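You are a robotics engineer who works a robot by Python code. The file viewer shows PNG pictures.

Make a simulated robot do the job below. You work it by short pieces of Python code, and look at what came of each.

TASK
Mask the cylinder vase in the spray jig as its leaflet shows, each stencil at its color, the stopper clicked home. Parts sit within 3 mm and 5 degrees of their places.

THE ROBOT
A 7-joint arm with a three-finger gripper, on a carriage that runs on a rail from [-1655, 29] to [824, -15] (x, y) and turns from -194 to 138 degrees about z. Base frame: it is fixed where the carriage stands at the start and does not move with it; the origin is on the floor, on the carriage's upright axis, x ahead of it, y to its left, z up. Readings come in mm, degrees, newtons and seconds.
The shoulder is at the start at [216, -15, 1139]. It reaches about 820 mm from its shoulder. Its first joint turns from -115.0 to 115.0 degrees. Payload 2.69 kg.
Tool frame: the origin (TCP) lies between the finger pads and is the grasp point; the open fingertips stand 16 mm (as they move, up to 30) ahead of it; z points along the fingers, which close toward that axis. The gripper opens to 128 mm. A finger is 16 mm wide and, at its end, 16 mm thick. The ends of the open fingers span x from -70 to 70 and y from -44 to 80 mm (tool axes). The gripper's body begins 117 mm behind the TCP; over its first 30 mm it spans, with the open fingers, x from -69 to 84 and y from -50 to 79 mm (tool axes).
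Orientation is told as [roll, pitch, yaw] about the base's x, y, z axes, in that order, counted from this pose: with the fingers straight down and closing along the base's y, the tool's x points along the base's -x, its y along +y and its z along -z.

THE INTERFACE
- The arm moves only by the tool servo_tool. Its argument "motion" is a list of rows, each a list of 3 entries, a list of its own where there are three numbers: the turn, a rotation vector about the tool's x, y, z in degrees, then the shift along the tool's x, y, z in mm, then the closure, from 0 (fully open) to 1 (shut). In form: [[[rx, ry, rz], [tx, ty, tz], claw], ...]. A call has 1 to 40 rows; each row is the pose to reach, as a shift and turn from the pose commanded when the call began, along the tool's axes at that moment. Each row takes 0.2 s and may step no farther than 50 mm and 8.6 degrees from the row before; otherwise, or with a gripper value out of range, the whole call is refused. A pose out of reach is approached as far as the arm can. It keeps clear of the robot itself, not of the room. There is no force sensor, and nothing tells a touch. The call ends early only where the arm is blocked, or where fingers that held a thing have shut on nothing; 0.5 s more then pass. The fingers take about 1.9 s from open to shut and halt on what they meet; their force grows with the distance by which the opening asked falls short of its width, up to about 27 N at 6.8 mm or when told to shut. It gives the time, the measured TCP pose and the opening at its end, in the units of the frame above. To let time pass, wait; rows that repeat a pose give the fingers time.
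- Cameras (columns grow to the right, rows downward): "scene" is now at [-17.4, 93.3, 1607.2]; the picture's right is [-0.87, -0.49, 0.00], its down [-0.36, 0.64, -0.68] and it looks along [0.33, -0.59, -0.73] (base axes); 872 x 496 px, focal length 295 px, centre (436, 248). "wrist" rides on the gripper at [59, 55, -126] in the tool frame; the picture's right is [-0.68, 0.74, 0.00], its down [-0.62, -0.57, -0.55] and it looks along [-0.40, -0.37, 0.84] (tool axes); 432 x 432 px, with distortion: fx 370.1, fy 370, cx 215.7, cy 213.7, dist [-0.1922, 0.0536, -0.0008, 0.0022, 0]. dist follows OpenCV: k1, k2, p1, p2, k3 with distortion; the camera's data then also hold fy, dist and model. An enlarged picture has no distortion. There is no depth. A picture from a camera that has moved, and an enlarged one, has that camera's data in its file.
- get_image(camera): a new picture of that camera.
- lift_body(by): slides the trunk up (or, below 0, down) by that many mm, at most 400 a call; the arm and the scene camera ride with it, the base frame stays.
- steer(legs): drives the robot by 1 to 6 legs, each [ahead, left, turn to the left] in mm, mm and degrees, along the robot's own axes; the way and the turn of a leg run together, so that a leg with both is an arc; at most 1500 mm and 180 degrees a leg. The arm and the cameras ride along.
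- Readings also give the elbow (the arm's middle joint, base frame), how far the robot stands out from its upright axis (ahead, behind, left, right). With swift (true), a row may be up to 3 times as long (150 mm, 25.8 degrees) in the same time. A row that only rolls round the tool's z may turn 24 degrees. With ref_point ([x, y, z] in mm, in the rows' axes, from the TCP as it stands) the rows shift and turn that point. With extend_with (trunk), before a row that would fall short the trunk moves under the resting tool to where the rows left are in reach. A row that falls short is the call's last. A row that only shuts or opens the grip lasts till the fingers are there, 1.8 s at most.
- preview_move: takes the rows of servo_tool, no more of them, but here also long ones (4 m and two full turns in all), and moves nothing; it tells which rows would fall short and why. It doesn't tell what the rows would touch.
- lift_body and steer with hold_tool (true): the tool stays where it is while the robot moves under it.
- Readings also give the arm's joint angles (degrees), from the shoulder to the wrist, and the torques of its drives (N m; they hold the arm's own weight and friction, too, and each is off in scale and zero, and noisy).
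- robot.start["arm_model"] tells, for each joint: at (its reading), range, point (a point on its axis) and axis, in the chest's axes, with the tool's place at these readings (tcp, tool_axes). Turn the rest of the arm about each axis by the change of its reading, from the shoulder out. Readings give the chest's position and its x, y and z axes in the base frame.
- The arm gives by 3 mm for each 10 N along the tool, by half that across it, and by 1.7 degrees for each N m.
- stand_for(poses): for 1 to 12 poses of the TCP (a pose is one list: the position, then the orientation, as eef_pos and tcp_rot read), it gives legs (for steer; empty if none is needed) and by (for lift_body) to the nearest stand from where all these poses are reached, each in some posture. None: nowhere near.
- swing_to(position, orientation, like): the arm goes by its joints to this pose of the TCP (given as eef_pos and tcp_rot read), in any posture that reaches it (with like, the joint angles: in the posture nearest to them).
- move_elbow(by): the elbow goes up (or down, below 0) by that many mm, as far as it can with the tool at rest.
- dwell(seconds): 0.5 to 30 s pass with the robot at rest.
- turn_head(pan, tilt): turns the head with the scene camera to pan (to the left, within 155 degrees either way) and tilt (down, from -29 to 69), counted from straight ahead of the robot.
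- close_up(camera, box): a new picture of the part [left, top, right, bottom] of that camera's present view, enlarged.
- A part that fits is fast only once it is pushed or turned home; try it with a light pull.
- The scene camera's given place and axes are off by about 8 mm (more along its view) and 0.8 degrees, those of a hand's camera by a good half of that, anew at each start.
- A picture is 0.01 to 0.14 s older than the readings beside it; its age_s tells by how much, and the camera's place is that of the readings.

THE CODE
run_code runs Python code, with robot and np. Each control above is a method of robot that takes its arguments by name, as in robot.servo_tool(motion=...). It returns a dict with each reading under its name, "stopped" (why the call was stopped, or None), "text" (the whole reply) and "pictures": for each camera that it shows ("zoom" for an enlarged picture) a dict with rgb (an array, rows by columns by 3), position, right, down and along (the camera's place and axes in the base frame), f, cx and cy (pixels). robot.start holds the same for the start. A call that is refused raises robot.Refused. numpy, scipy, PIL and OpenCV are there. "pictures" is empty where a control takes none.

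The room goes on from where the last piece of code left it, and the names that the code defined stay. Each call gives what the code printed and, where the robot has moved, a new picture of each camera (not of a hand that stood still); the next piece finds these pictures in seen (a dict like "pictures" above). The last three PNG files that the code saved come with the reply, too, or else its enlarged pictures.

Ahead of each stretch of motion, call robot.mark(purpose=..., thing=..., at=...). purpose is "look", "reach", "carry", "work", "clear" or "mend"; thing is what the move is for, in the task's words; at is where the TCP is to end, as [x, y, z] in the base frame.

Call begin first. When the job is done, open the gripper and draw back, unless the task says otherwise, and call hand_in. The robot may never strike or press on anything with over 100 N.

Request:
begin()

```text
The code runs in /workdir/runs/start0.
time_s: 0.0
eef_pos: [576.8, -129.6, 1072.0]
tcp_rot: [0.0, 0.0, 0.1]
gripper_width: 128.1
joint angles: [5.5, 12.2, 24.2, 87.9, -22.9, 80.4, -40.6]
joint torques: [0.25, 0.12, -11.56, -6.67, -0.03, -0.08, 0.06]
elbow: [358.5, -63.7, 1403.4]
trunk travel left (down, up): [-776.0, 214.0]
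robot x, y, heading: [1.4, 1.1, -0.0]
stands out: [1036.0, 1868.0, 233.0, 219.0]
chest position: [-0.0, 0.3, 1159.3]
chest axes: [[1.0, 0.0, 0.0], [0.0, 1.0, 0.0], [0.0, 0.0, 1.0]]
head pan, tilt: [-60.6, 47.2]
at 0 s; pictures: scene, wrist
```

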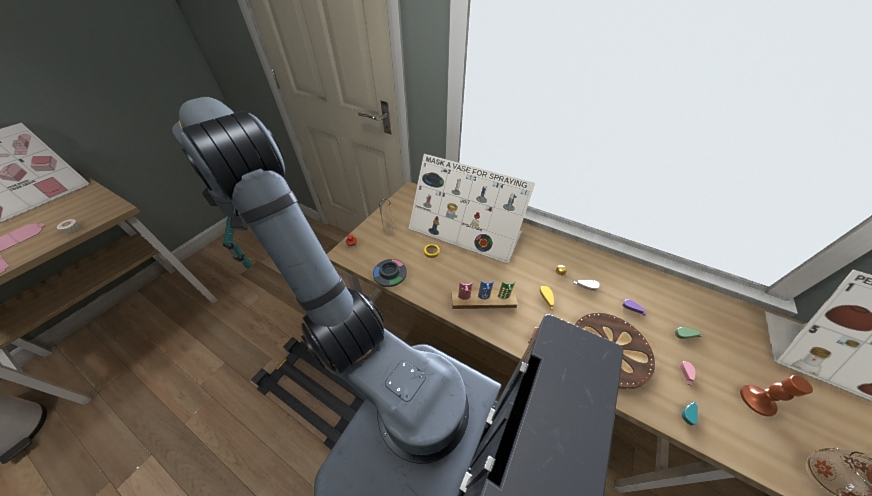

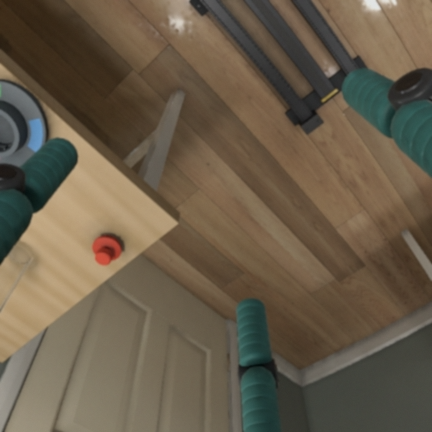

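```python
from PIL import Image
print(robot.start.keys())
print(robot.start['arm_model'])
for k,v in robot.start['pictures'].items():
    print(k,{a:b for a,b in v.items() if a!='rgb'})
r=robot.close_up(camera='scene',box=[400,145,545,270])
print(r['text'])
z=r['pictures']['zoom']; print(z['rgb'].shape,{a:b for a,b in z.items() if a!='rgb'})
r=robot.close_up(camera='scene',box=[335,190,455,300])
r=robot.close_up(camera='scene',box=[440,260,530,320])
```

```text
dict_keys(['stopped', 'text', 'time_s', 'eef_pos', 'tcp_rot', 'gripper_width', 'joint angles', 'joint torques', 'elbow', 'trunk travel left (down, up)', 'robot x, y, heading', 'stands out', 'chest position', 'chest axes', 'head pan, tilt', 'pictures', 'arm_model'])
{'at': [5.53, 12.16, 24.2, 87.88, -22.89, 80.35, -40.58], 'range': [[-112.0, 112.0], [-135.0, 135.0], [-18.0, 155.0], [2.0, 147.0], [-164.0, 164.0], [-164.0, 164.0], [-172.0, 172.0]], 'point': [[60.0, 0.0, -100.0], [216.3, -15.1, -20.0], [216.3, -15.1, 0.0], [358.9, -60.6, 247.6], [437.4, -85.7, 252.1], [577.3, -130.3, 192.5], [577.3, -130.3, 122.5]], 'axis': [[0.0, 0.0, -1.0], [0.0, 0.0, -1.0], [0.3039, 0.9527, 0.0], [0.3039, 0.9527, 0.0], [0.8829, -0.2816, -0.3758], [0.5634, 0.6576, -0.5002], [0.0, 0.0, -1.0]], 'slides': [False, False, False, False, False, False, False], 'tcp': [577.3, -130.3, -87.5], 'tool_axes': [[-1.0, 0.0, 0.0], [0.0, 1.0, 0.0], [0.0, 0.0, -1.0]]}
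scene {'position': array([ -17.4,   93.3, 1607.2]), 'right': array([-0.8709, -0.4915,  0.    ]), 'down': array([-0.3604,  0.6386, -0.6799]), 'along': array([ 0.3342, -0.5922, -0.7333]), 'f': 295.4, 'cx': 436.0, 'cy': 248.0, 'age_s': 0.077}
wrist {'position': array([ 518.4,  -76.5, 1198.9]), 'right': array([6.770e-01, 7.359e-01, 5.000e-04]), 'down': array([ 0.6151, -0.5663,  0.5485]), 'along': array([ 0.4039, -0.371 , -0.8362]), 'f': 370.1, 'cx': 215.7, 'cy': 213.7, 'fy': 370.0, 'dist': array([-0.1922,  0.0536, -0.0008,  0.0022,  0.    ]), 'model': 'radial', 'age_s': 0.074}
3.97 times; it has an f, cx and cy of its own
(496, 872, 3) {'position': array([ -17.4,   93.3, 1607.2]), 'right': array([-0.8709, -0.4915,  0.    ]), 'down': array([-0.3604,  0.6386, -0.6799]), 'along': array([ 0.3342, -0.5922, -0.7333]), 'f': 1172.0, 'cx': 291.2, 'cy': 408.7, 'age_s': 0.077}
at 0 s; pictures: 002_zoom.png, 003_zoom.png, 004_zoom.png
```

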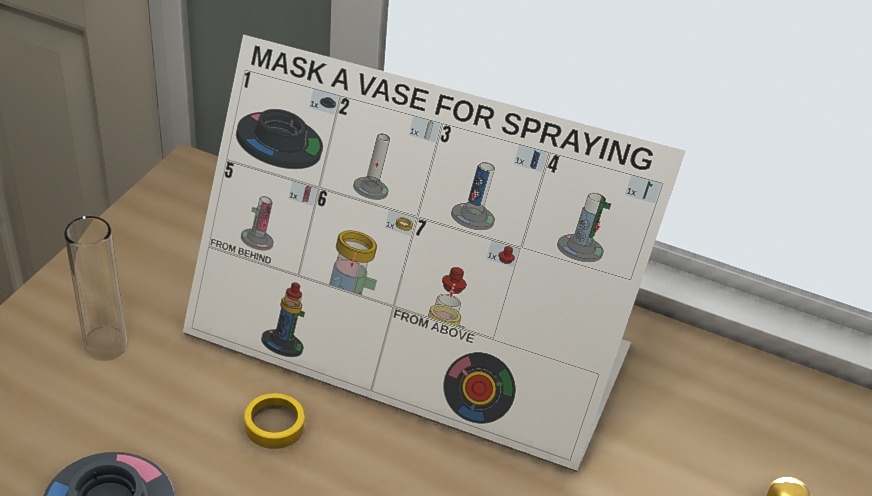

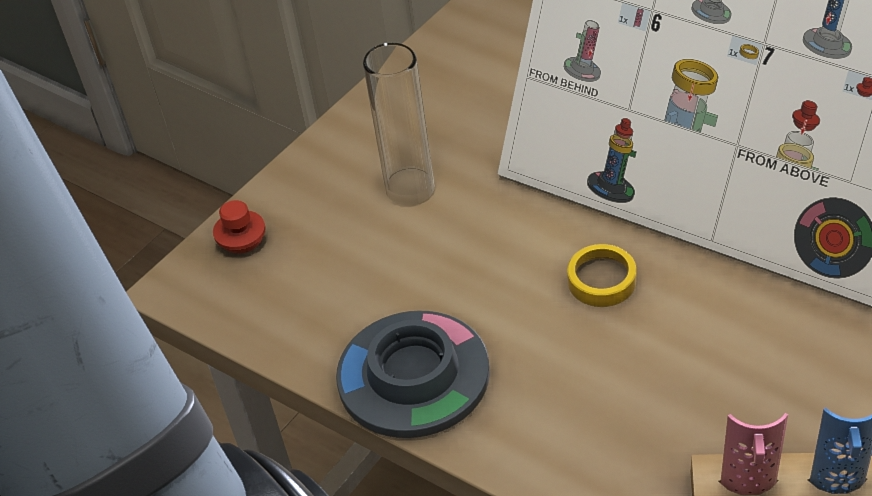

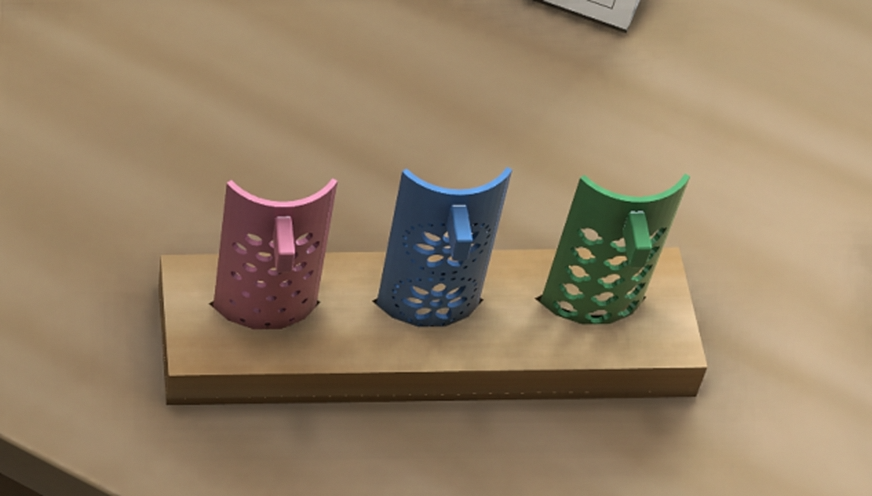

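```python
import cv2
def zoom(box,cam='scene'):
    r=robot.close_up(camera=cam,box=list(box)); return r['pictures']['zoom']
def save(a,name,s=1):
    im=Image.fromarray(a)
    if s!=1: im=im.resize((int(im.width*s),int(im.height*s)),Image.LANCZOS)
    im.save(name)
za=zoom([415,158,475,205]); save(za['rgb'],'a.png',1.5)
zb=zoom([468,172,532,222]); save(zb['rgb'],'b.png',1.5)
zc=zoom([410,185,500,240]); save(zc['rgb'],'c.png',1.5)
```

```text
at 0 s; pictures: a.png, b.png, c.png
```

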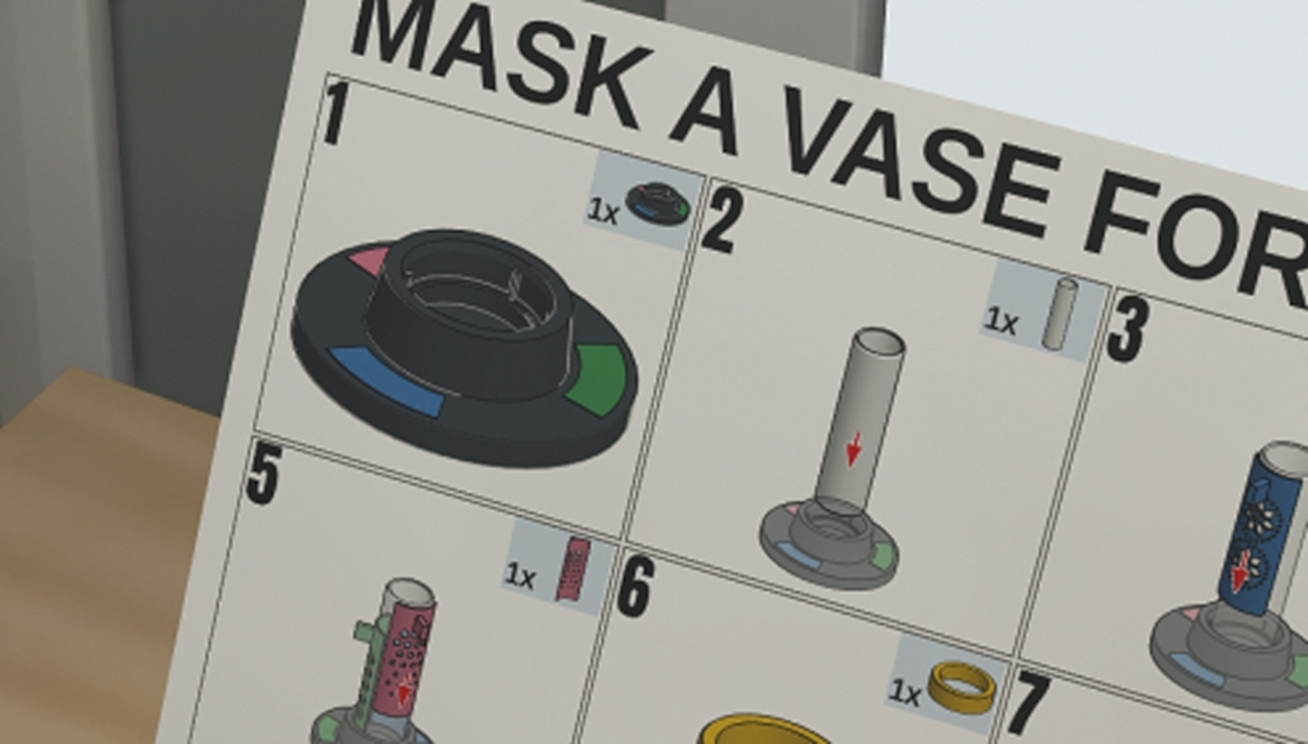

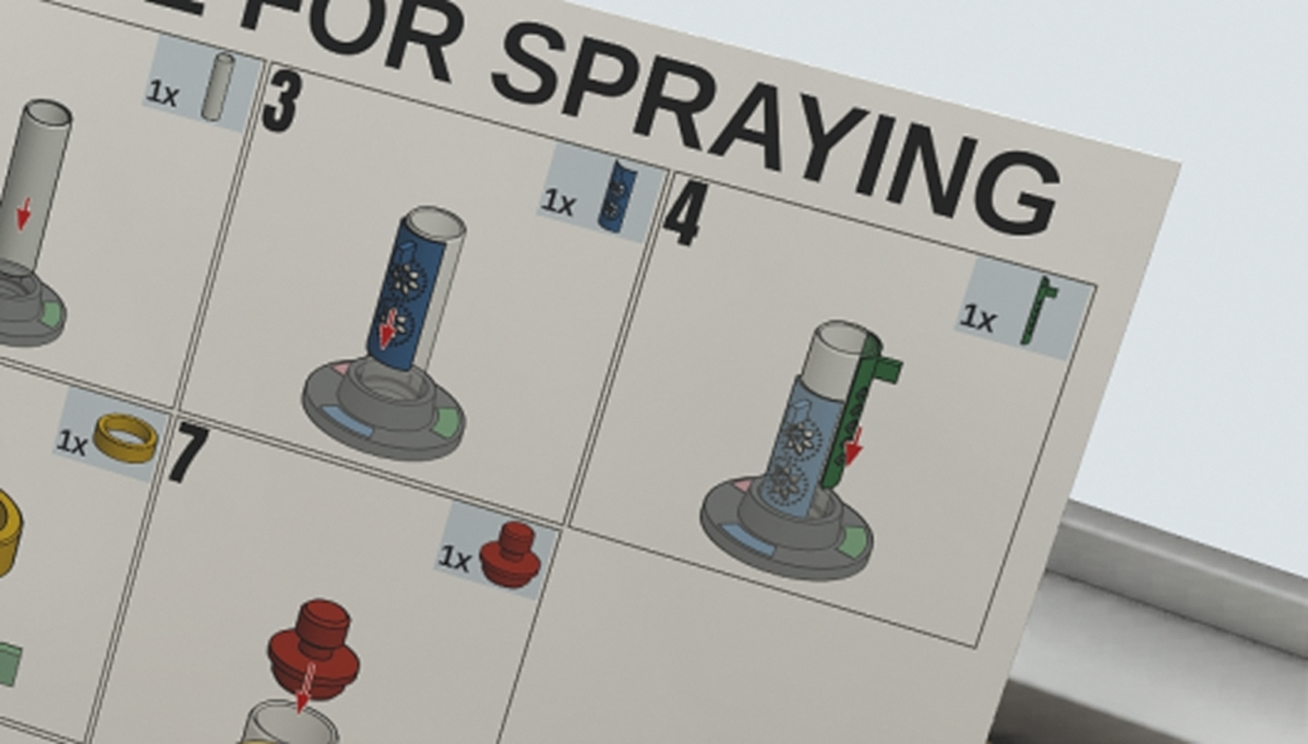

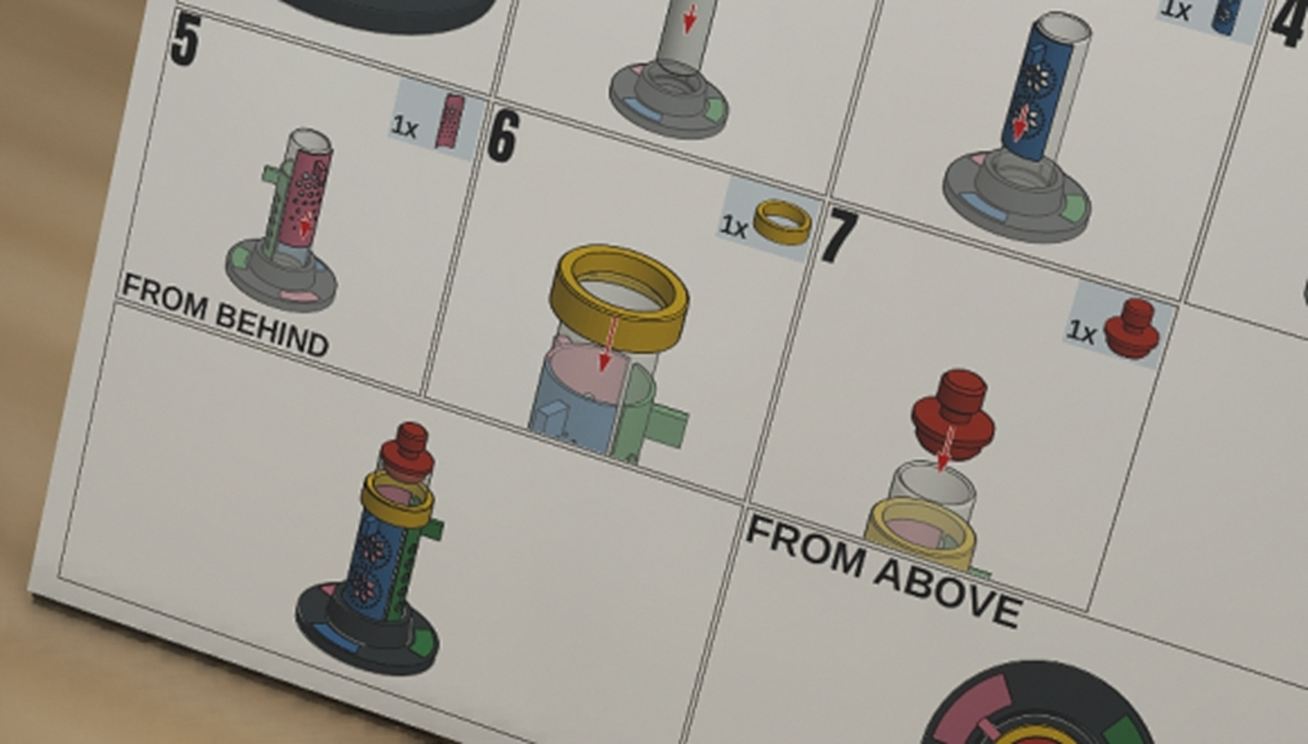

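```python
za=zoom([420,210,500,260]); save(za['rgb'],'a.png',1.5)
zj=zoom([365,252,415,292]); save(zj['rgb'],'b.png',1.5)
zw=zoom([0,60,200,330],'wrist'); save(zw['rgb'],'c.png',2.5)
for z in (zj,zw): print({a:b for a,b in z.items() if a!='rgb'})
```

```text
{'position': array([ -17.4,   93.3, 1607.2]), 'right': array([-0.8709, -0.4915,  0.    ]), 'down': array([-0.3604,  0.6386, -0.6799]), 'along': array([ 0.3342, -0.5922, -0.7333]), 'f': 3662.6, 'cx': 1006.4, 'cy': -49.6, 'age_s': 0.077}
{'position': array([ 518.4,  -76.5, 1198.9]), 'right': array([6.770e-01, 7.359e-01, 5.000e-04]), 'down': array([ 0.6151, -0.5663,  0.5485]), 'along': array([ 0.4039, -0.371 , -0.8362]), 'f': 534.3, 'cx': 366.1, 'cy': 247.0, 'age_s': 0.074}
at 0 s; pictures: a.png, b.png, c.png
```

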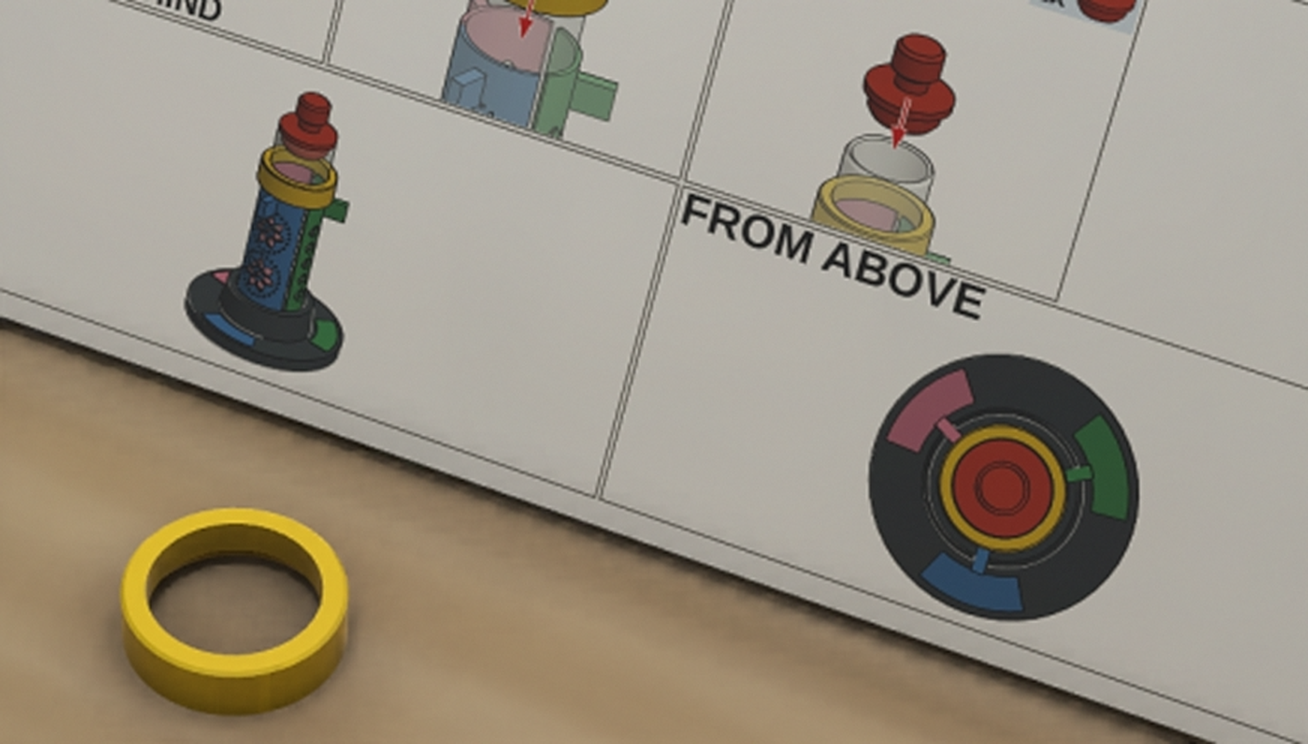

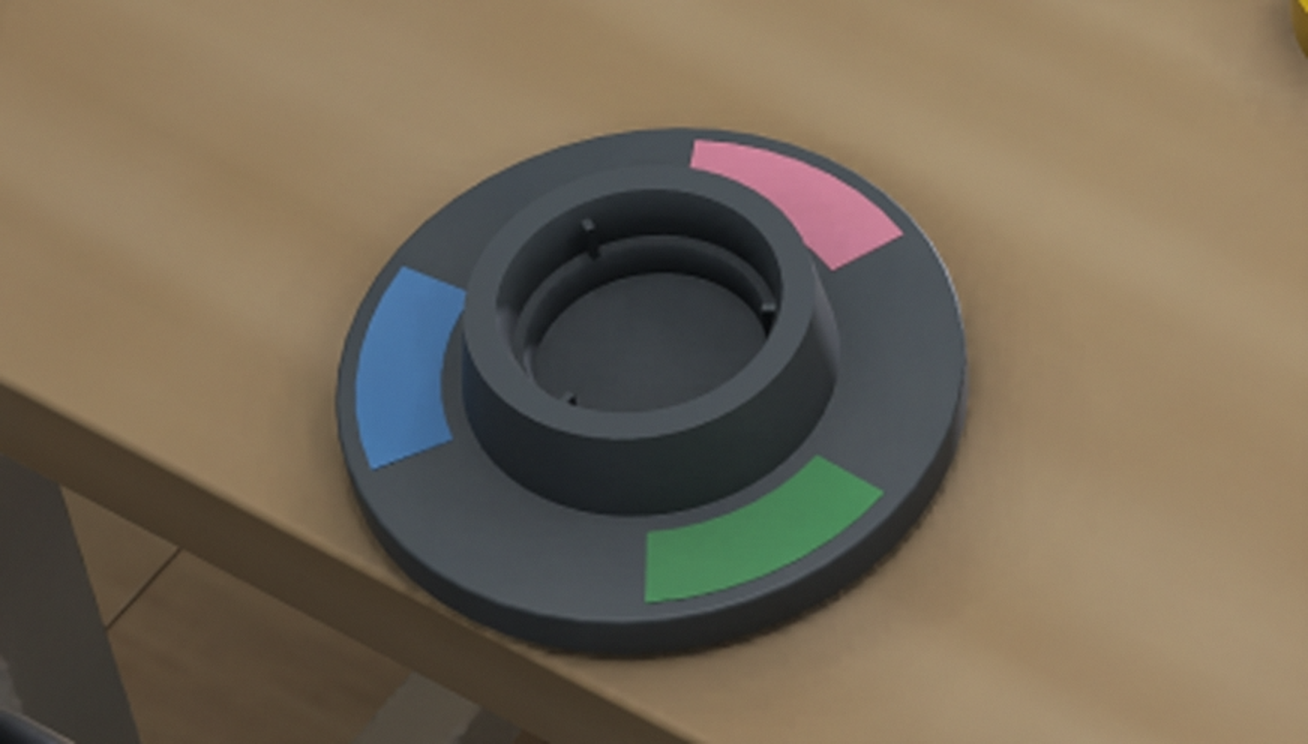

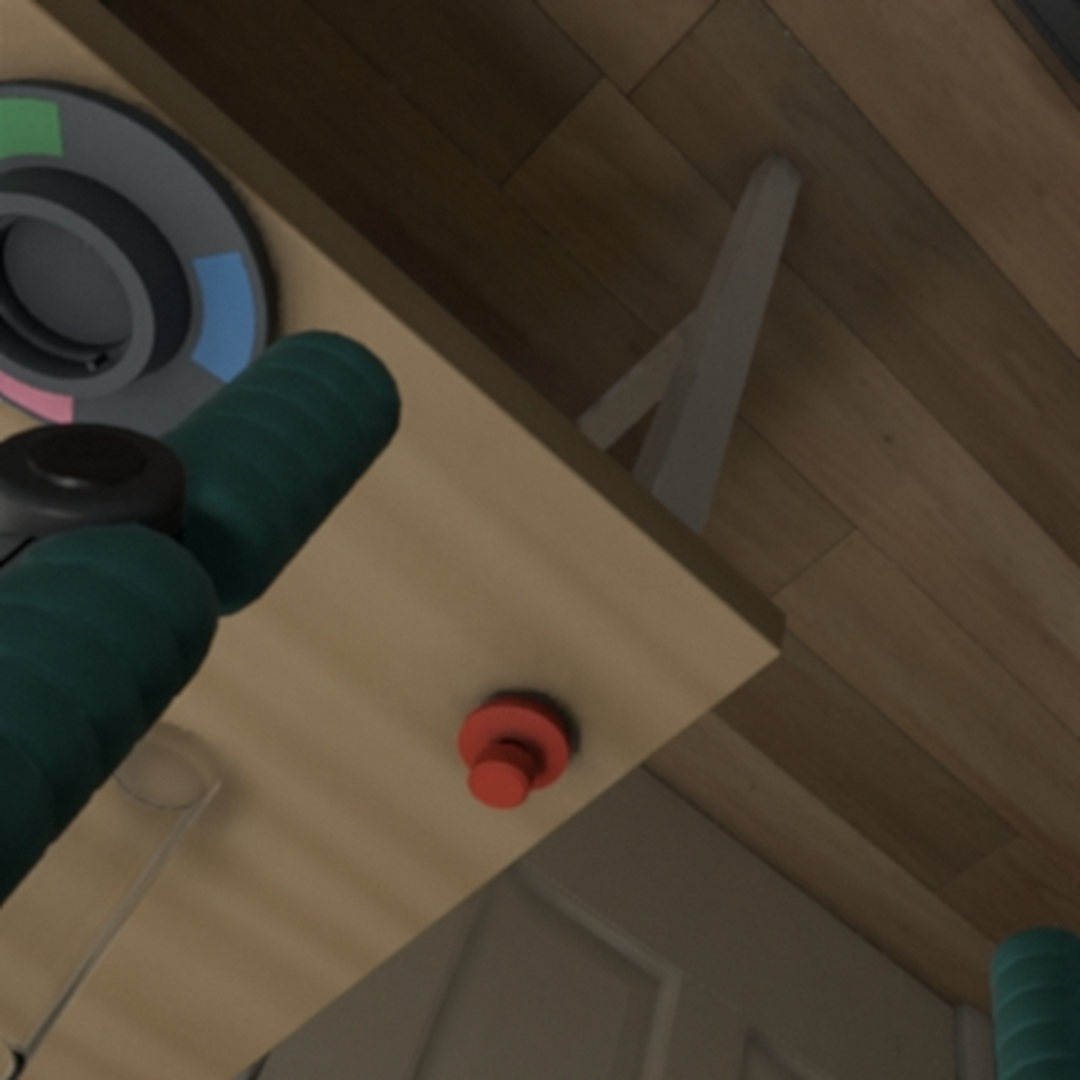

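```python
from scipy.spatial.transform import Rotation as Rot
from scipy.optimize import least_squares
np.set_printoptions(precision=2,suppress=True,linewidth=160)
def ray(p,u,v):
    x=(u-p['cx'])/p['f']; y=(v-p['cy'])/p.get('fy',p['f'])
    if 'dist' in p:
        K=np.array([[p['f'],0,p['cx']],[0,p['fy'],p['cy']],[0,0,1]])
        x,y=cv2.undistortPoints(np.array([[[u,v]]],float),K,np.array(p['dist']))[0,0]
    d=x*p['right']+y*p['down']+p['along']
    return np.array(p['position'],float),d/np.linalg.norm(d)
def tri(rs):
    A=np.zeros((3,3));b=np.zeros(3)
    for o,d in rs:
        M=np.eye(3)-np.outer(d,d);A+=M;b+=M@o
    X=np.linalg.solve(A,b)
    return X,[float(np.linalg.norm(np.cross(X-o,d))) for o,d in rs]
def onz(p,u,v,z):
    o,d=ray(p,u,v); return o+d*(z-o[2])/d[2]
def proj(p,X):
    X=np.atleast_2d(X)-p['position']
    x=X@p['right']/(X@p['along']); y=X@p['down']/(X@p['along'])
    if 'dist' in p:
        k1,k2,p1,p2,k3=p['dist']; r2=x*x+y*y; s=1+k1*r2+k2*r2**2
        x,y=x*s+2*p1*x*y+p2*(r2+2*x*x), y*s+p1*(r2+2*y*y)+2*p2*x*y
    return np.stack([x*p['f']+p['cx'],y*p.get('fy',p['f'])+p['cy']],1)
S0={}
S0['jig']=zj
S0['stop']=zoom([315,222,395,272])
S0['vase']=zoom([350,190,430,245])
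S0['ring']=zoom([400,230,465,270])
S0['rack']=zoom([445,268,525,315])
W0=zw
for a,b in [((646,603),(57,102)),((648,533),(62,155)),((371,469),(241,253)),((452,439),(193,258)),((694,141),(73,424))]:
    print(tri([ray(zj,a[0]/1.5,a[1]/1.5),ray(zw,b[0]/2.5,b[1]/2.5)]))
save(S0['stop']['rgb'],'a.png',1.5);save(S0['vase']['rgb'],'b.png',1.5);save(S0['rack']['rgb'],'c.png',1.5)
```

```text
(array([ 410.82, -336.89,  781.04]), [9.579724160514024, 9.579724160514179])
(array([ 419.69, -350.36,  780.78]), [9.447269870737214, 9.44726987073735])
(array([ 473.76, -337.11,  780.37]), [9.549844403920366, 9.549844403920414])
(array([ 464.36, -349.9 ,  780.69]), [9.706518319082177, 9.706518319082303])
(array([ 467.91, -435.01,  777.6 ]), [9.57490622291607, 9.57490622291597])
at 0 s; pictures: a.png, b.png, c.png
```

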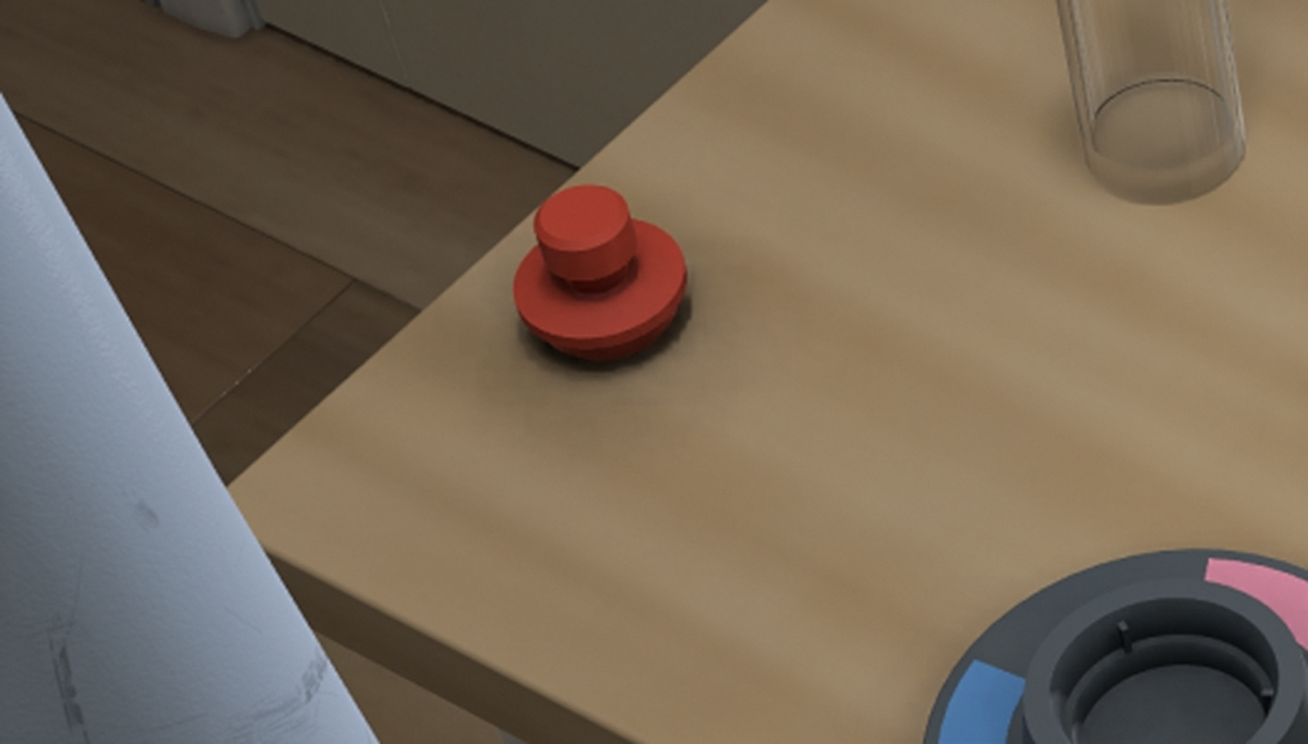

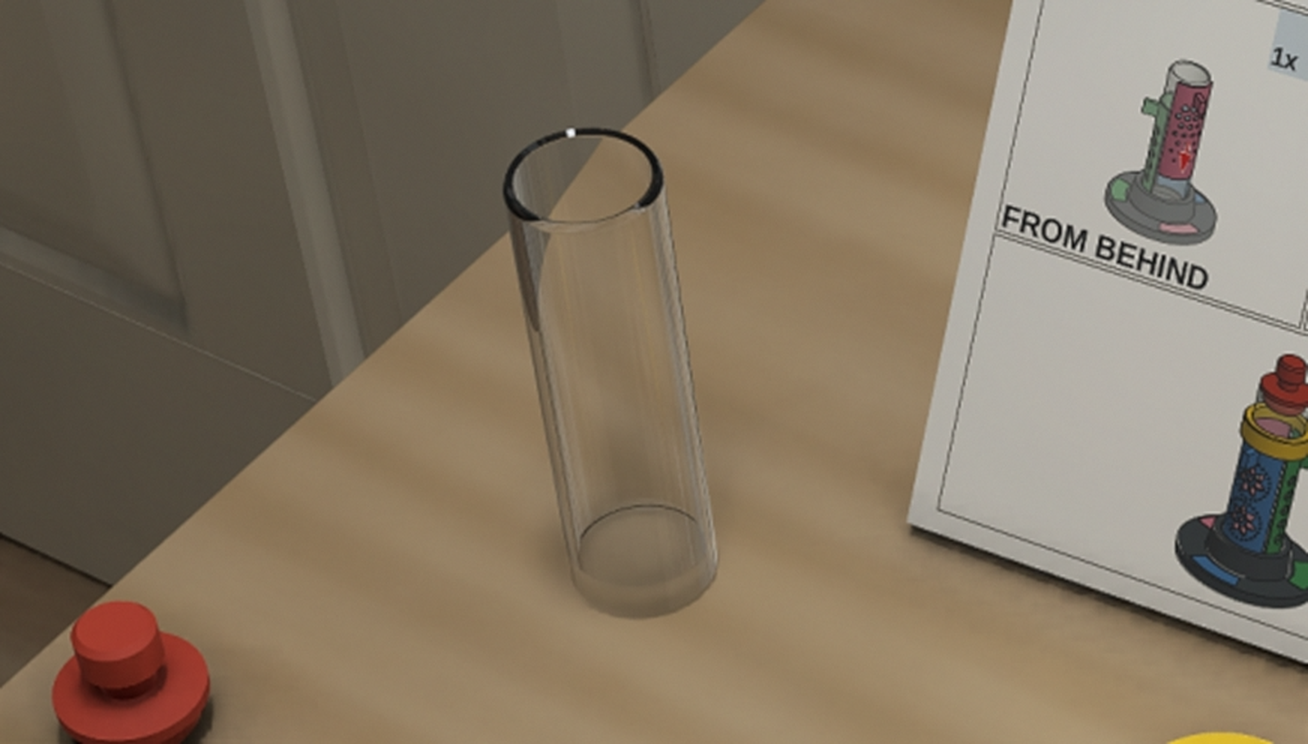

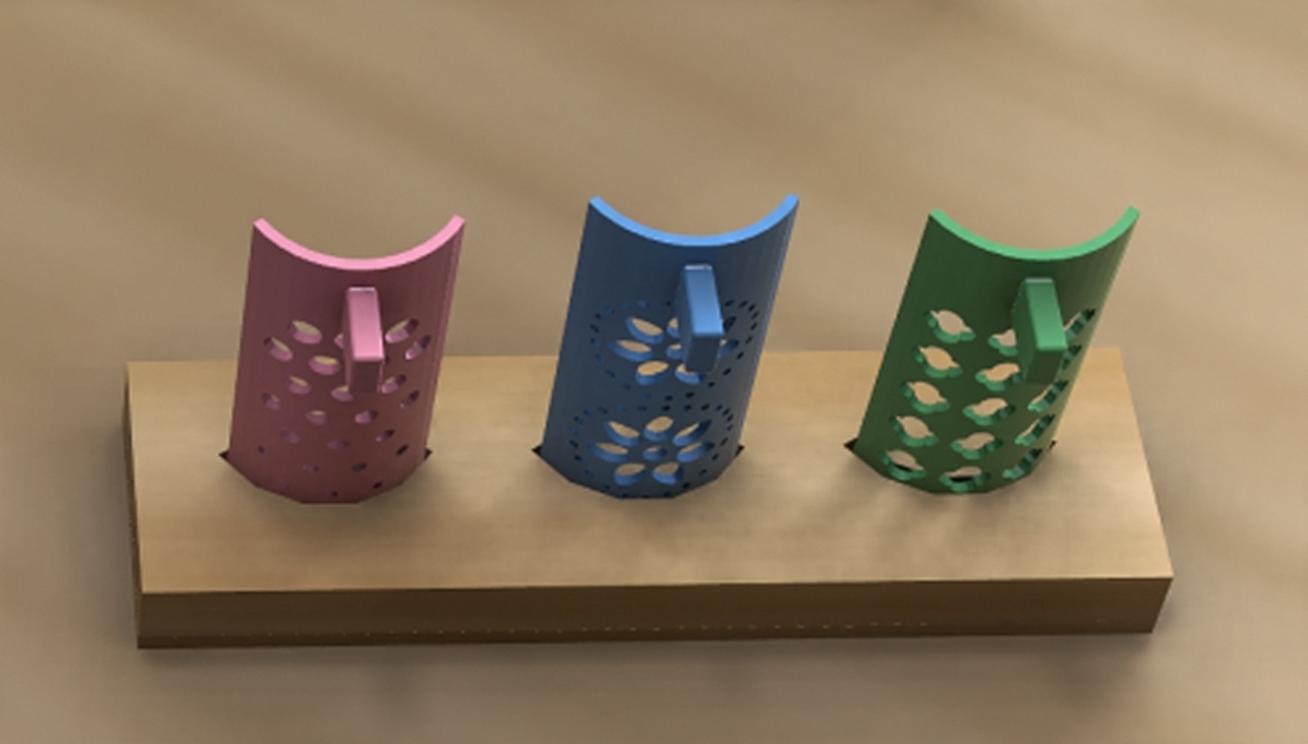

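```python
zt=768
def P(k,u,v,z): return onz(S0[k],u/1.5,v/1.5,z)
print('jig plate',P('jig',337,395,780),P('jig',965,355,780),P('jig',680,127,780),P('jig',620,622,780))
print('stop top',tri([ray(S0['stop'],582/1.5,216/1.5),ray(zw,499/2.5,784/2.5)]))
print('stop flange',P('stop',514,292,783),P('stop',687,268,783))
print('vase bottom',P('vase',572,575,zt),P('vase',717,560,zt),P('vase',645,568,zt))
for z in (880,900,910,920,930): print('vase top',z,P('vase',584,177,z),np.linalg.norm(P('vase',504,188,z)-P('vase',663,168,z)))
print('rack',[P('rack',u,v,zt) for u,v in[(138,648),(1152,632)]])
for z in (788,793,798): print([P('rack',u,v,z) for u,v in[(142,592),(1172,577),(128,363),(1118,348)]])
print('slots',[P('rack',u,v,793) for u,v in[(228,460),(426,456),(540,456),(738,452),(855,451),(1050,447)]])
for z in (870,880,890,900):print('tips',[P('rack',u,v,z) for u,v in[(255,223),(465,220),(589,203),(799,199),(929,214),(1139,211)]])
print(robot.start['text'])
save(S0['ring']['rgb'],'a.png',1.5)
zg=zoom([200,195,290,285]); save(zg['rgb'],'b.png',1.5)
zz=zoom([0,0,432,432],'wrist'); save(zz['rgb'],'c.png',2.5);print({a:b for a,b in zz.items() if a!='rgb'})
```

```text
jig plate [ 494.03 -359.01  780.  ] [ 395.3  -425.85  780.  ] [ 476.26 -446.26  780.  ] [ 416.18 -342.43  780.  ]
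stop top (array([ 664.6 , -440.27,  796.07]), [9.311168503973494, 9.311168503973349])
stop flange [ 680.54 -429.17  783.  ] [ 646.91 -458.21  783.  ]
vase bottom [ 592.01 -555.18  768.  ] [ 557.73 -581.99  768.  ] [ 574.64 -568.46  768.  ]
vase top 880 [ 605.88 -604.2   880.  ] 45.7771276907837
vase top 900 [ 588.74 -585.01  900.  ] 44.51813077959597
vase top 910 [ 580.17 -575.42  910.  ] 43.888632324002145
vase top 920 [ 571.6  -565.83  920.  ] 43.259133868408306
vase top 930 [ 563.03 -556.24  930.  ] 42.62963541281457
rack [array([ 185.76, -375.25,  768.  ]), array([   5.57, -481.28,  768.  ])]
[array([ 186.17, -376.03,  788.  ]), array([   5.72, -481.9 ,  788.  ]), array([ 214.26, -424.15,  788.  ]), array([  33.99, -530.25,  788.  ])]
[array([ 184.92, -373.16,  793.  ]), array([   5.57, -478.39,  793.  ]), array([ 212.84, -420.99,  793.  ]), array([  33.68, -526.45,  793.  ])]
[array([ 183.68, -370.3 ,  798.  ]), array([   5.43, -474.88,  798.  ]), array([ 211.43, -417.83,  798.  ]), array([  33.37, -522.64,  798.  ])]
slots [array([ 183.89, -409.79,  793.  ]), array([ 148.82, -430.7 ,  793.  ]), array([ 128.37, -442.24,  793.  ]), array([  93.24, -463.18,  793.  ]), array([  72.33, -475.26,  793.  ]), array([  37.66, -495.95,  793.  ])]
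tips [array([ 184.61, -413.52,  870.  ]), array([ 149.39, -434.22,  870.  ]), array([ 130.04, -449.83,  870.  ]), array([  94.76, -470.85,  870.  ]), array([  71.38, -479.9 ,  870.  ]), array([  36.04, -500.67,  870.  ])]
tips [array([ 181.87, -406.65,  880.  ]), array([ 147.13, -427.07,  880.  ]), array([ 128.04, -442.46,  880.  ]), array([  93.23, -463.2 ,  880.  ]), array([  70.17, -472.13,  880.  ]), array([  35.31, -492.62,  880.  ])]
tips [array([ 179.13, -399.77,  890.  ]), array([ 144.87, -419.91,  890.  ]), array([ 126.04, -435.1 ,  890.  ]), array([  91.71, -455.55,  890.  ]), array([  68.97, -464.35,  890.  ]), array([  34.59, -484.56,  890.  ])]
tips [array([ 176.39, -392.9 ,  900.  ]), array([ 142.6 , -412.76,  900.  ]), array([ 124.04, -427.73,  900.  ]), array([  90.19, -447.9 ,  900.  ]), array([  67.76, -456.58,  900.  ]), array([  33.86, -476.5 ,  900.  ])]
time_s: 0.0
eef_pos: [576.8, -129.6, 1072.0]
tcp_rot: [0.0, 0.0, 0.1]
gripper_width: 128.1
joint angles: [5.5, 12.2, 24.2, 87.9, -22.9, 80.4, -40.6]
joint torques: [0.25, 0.12, -11.56, -6.67, -0.03, -0.08, 0.06]
elbow: [358.5, -63.7, 1403.4]
trunk travel left (down, up): [-776.0, 214.0]
robot x, y, heading: [1.4, 1.1, -0.0]
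stands out: [1036.0, 1868.0, 233.0, 219.0]
chest position: [-0.0, 0.3, 1159.3]
chest axes: [[1.0, 0.0, 0.0], [0.0, 1.0, 0.0], [0.0, 0.0, 1.0]]
head pan, tilt: [-60.6, 47.2]
{'position': array([ 518.4,  -76.5, 1198.9]), 'right': array([0.68, 0.74, 0.  ]), 'down': array([ 0.62, -0.57,  0.55]), 'along': array([ 0.4 , -0.37, -0.84]), 'f': 320.6, 'cx': 217.3, 'cy': 212.6, 'age_s': 0.074}
at 0 s; pictures: a.png, b.png, c.png
```

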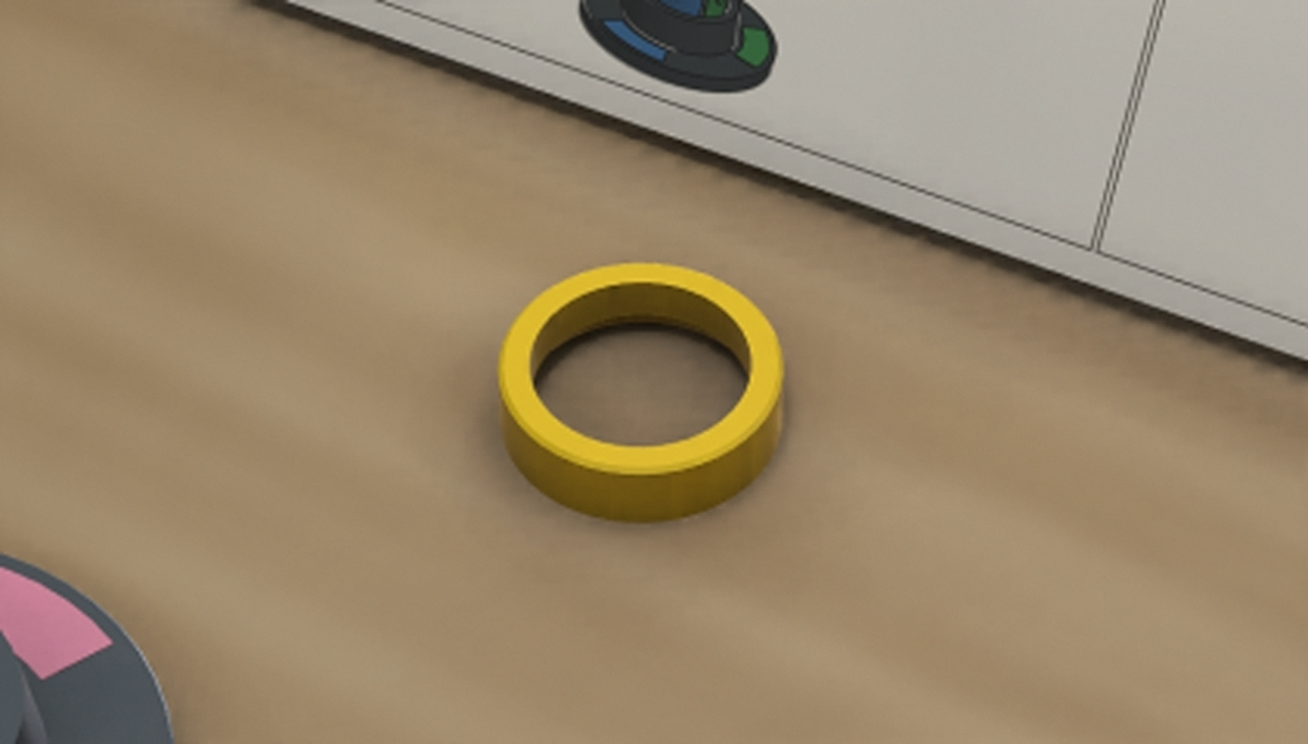

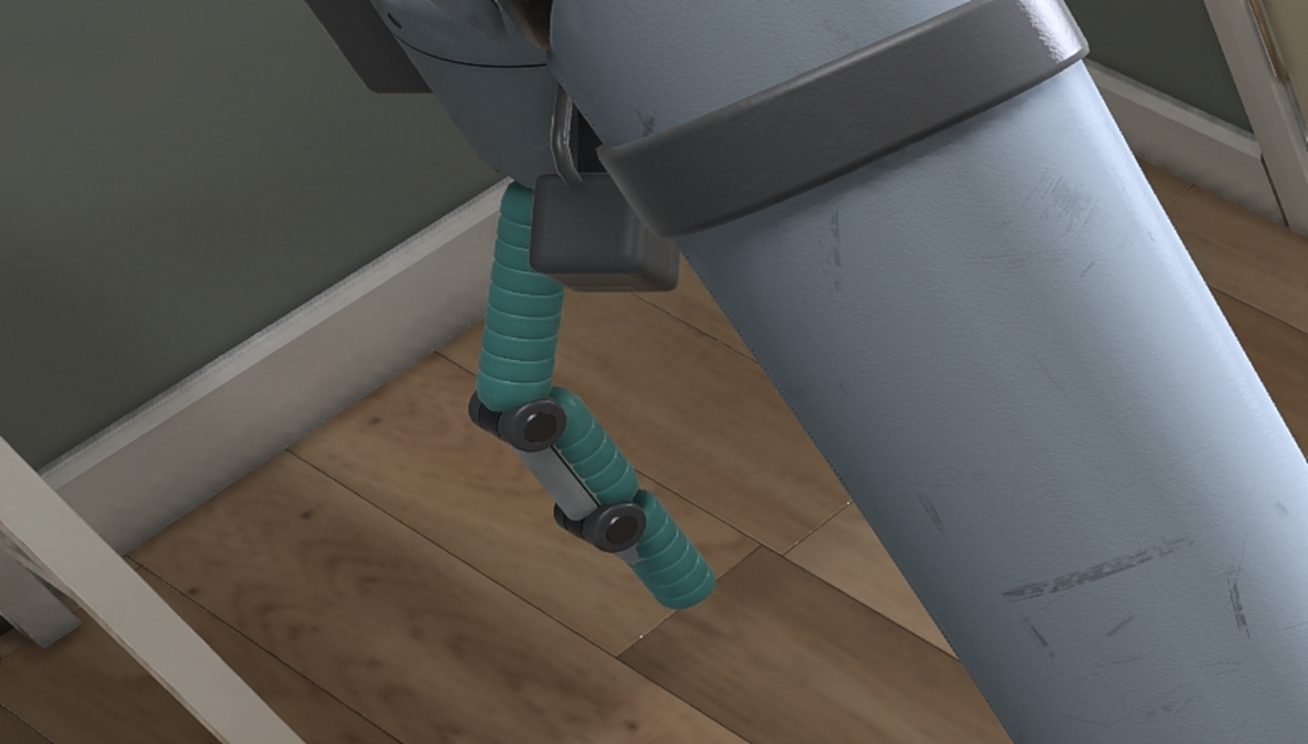

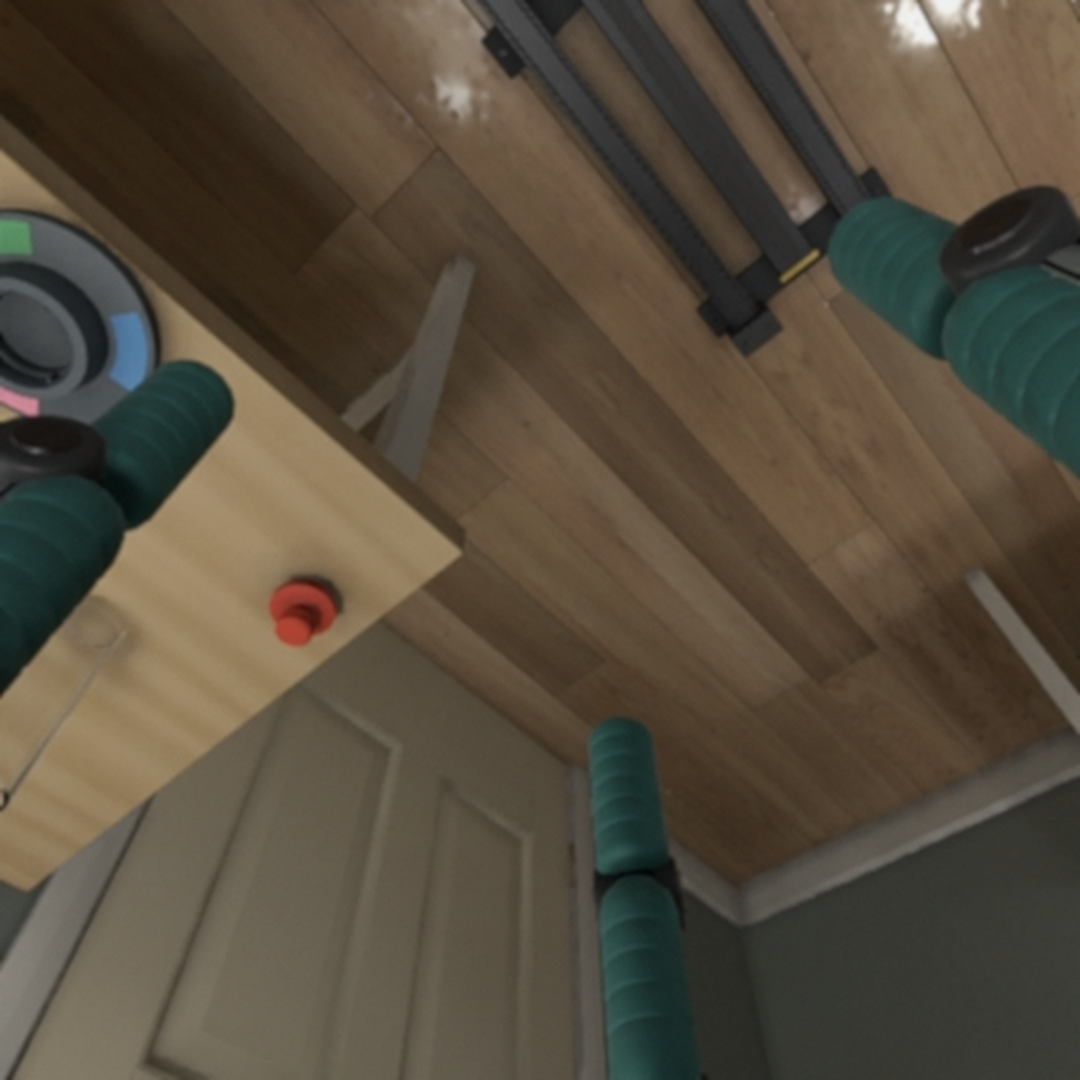

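```python
AM=robot.start['arm_model']
R0=np.diag([-1.,1,-1])
def rpy2R(r): return Rot.from_euler('xyz',r,degrees=True).as_matrix()@R0
def R2rpy(R): return Rot.from_matrix(R@R0).as_euler('xyz',degrees=True)
def fk(q,full=False):
    R=np.eye(3);t=np.zeros(3);pts=[]
    for i in range(7):
        p=np.array(AM['point'][i]);a=np.array(AM['axis'][i]);a=a/np.linalg.norm(a)
        pts.append(R@p+t)
        Ri=Rot.from_rotvec(a*np.radians(q[i]-AM['at'][i])).as_matrix()
        t=t+R@(p-Ri@p);R=R@Ri
    out=(R@np.array(AM['tcp'])+t,R@np.array(AM['tool_axes']).T)
    return out+(pts,) if full else out
lo=np.array(AM['range'])[:,0];hi=np.array(AM['range'])[:,1]
def ik(p,R,chest,q0):
    def f(q):
        a,b=fk(q); return np.r_[a+chest-p,300*Rot.from_matrix(b@R.T).as_rotvec(),0.01*(q-q0)*[1,1,1,1,1,1,.2]]
    s=least_squares(f,np.clip(q0,lo+1,hi-1),bounds=(lo,hi)); return s.x,np.linalg.norm(s.fun[:6])
F0={}
F0['B']=zoom([0,125,110,235],'wrist');F0['A']=zoom([325,50,432,157],'wrist');F0['C']=zoom([200,290,310,400],'wrist')
save(np.hstack([F0[k]['rgb'] for k in 'BAC']),'a.png',1.4)
r=robot.get_image(camera='wrist');print(r['text']);print({a:b for a,b in r['pictures']['wrist'].items() if a!='rgb'})
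print(robot.stand_for(poses=[[575,-568,900,0,0,-60],[664,-440,810,0,0,-60],[445,-393,1000,0,0,-60],[40,-460,890,0,0,-90]])['text'])
w=robot.start['pictures']['wrist'];R=rpy2R(robot.start['tcp_rot'])
print(R.T@(w['position']-robot.start['eef_pos']),[np.round(R.T@w[k],4).tolist() for k in('right','down','along')], robot.start['eef_pos'],robot.start['tcp_rot'])
```

```text
taken
{'position': array([ 518.4,  -76.5, 1198.9]), 'right': array([0.68, 0.74, 0.  ]), 'down': array([ 0.62, -0.57,  0.55]), 'along': array([ 0.4 , -0.37, -0.84]), 'f': 370.1, 'cx': 215.7, 'cy': 213.7, 'fy': 370.0, 'dist': array([-0.19,  0.05, -0.  ,  0.  ,  0.  ]), 'model': 'radial', 'age_s': 0.074}
legs: [[242.1, -4.3, 0.0], [0.0, 0.0, -60.0]]
by: 0.0
[  58.31   53.2  -126.9 ] [[-0.6783, 0.7347, -0.0005], [-0.6141, -0.5674, -0.5485], [-0.4033, -0.3717, 0.8362]] [576.8, -129.6, 1072.0] [0.0, 0.0, 0.1]
at 0 s; pictures: scene, wrist, a.png
```

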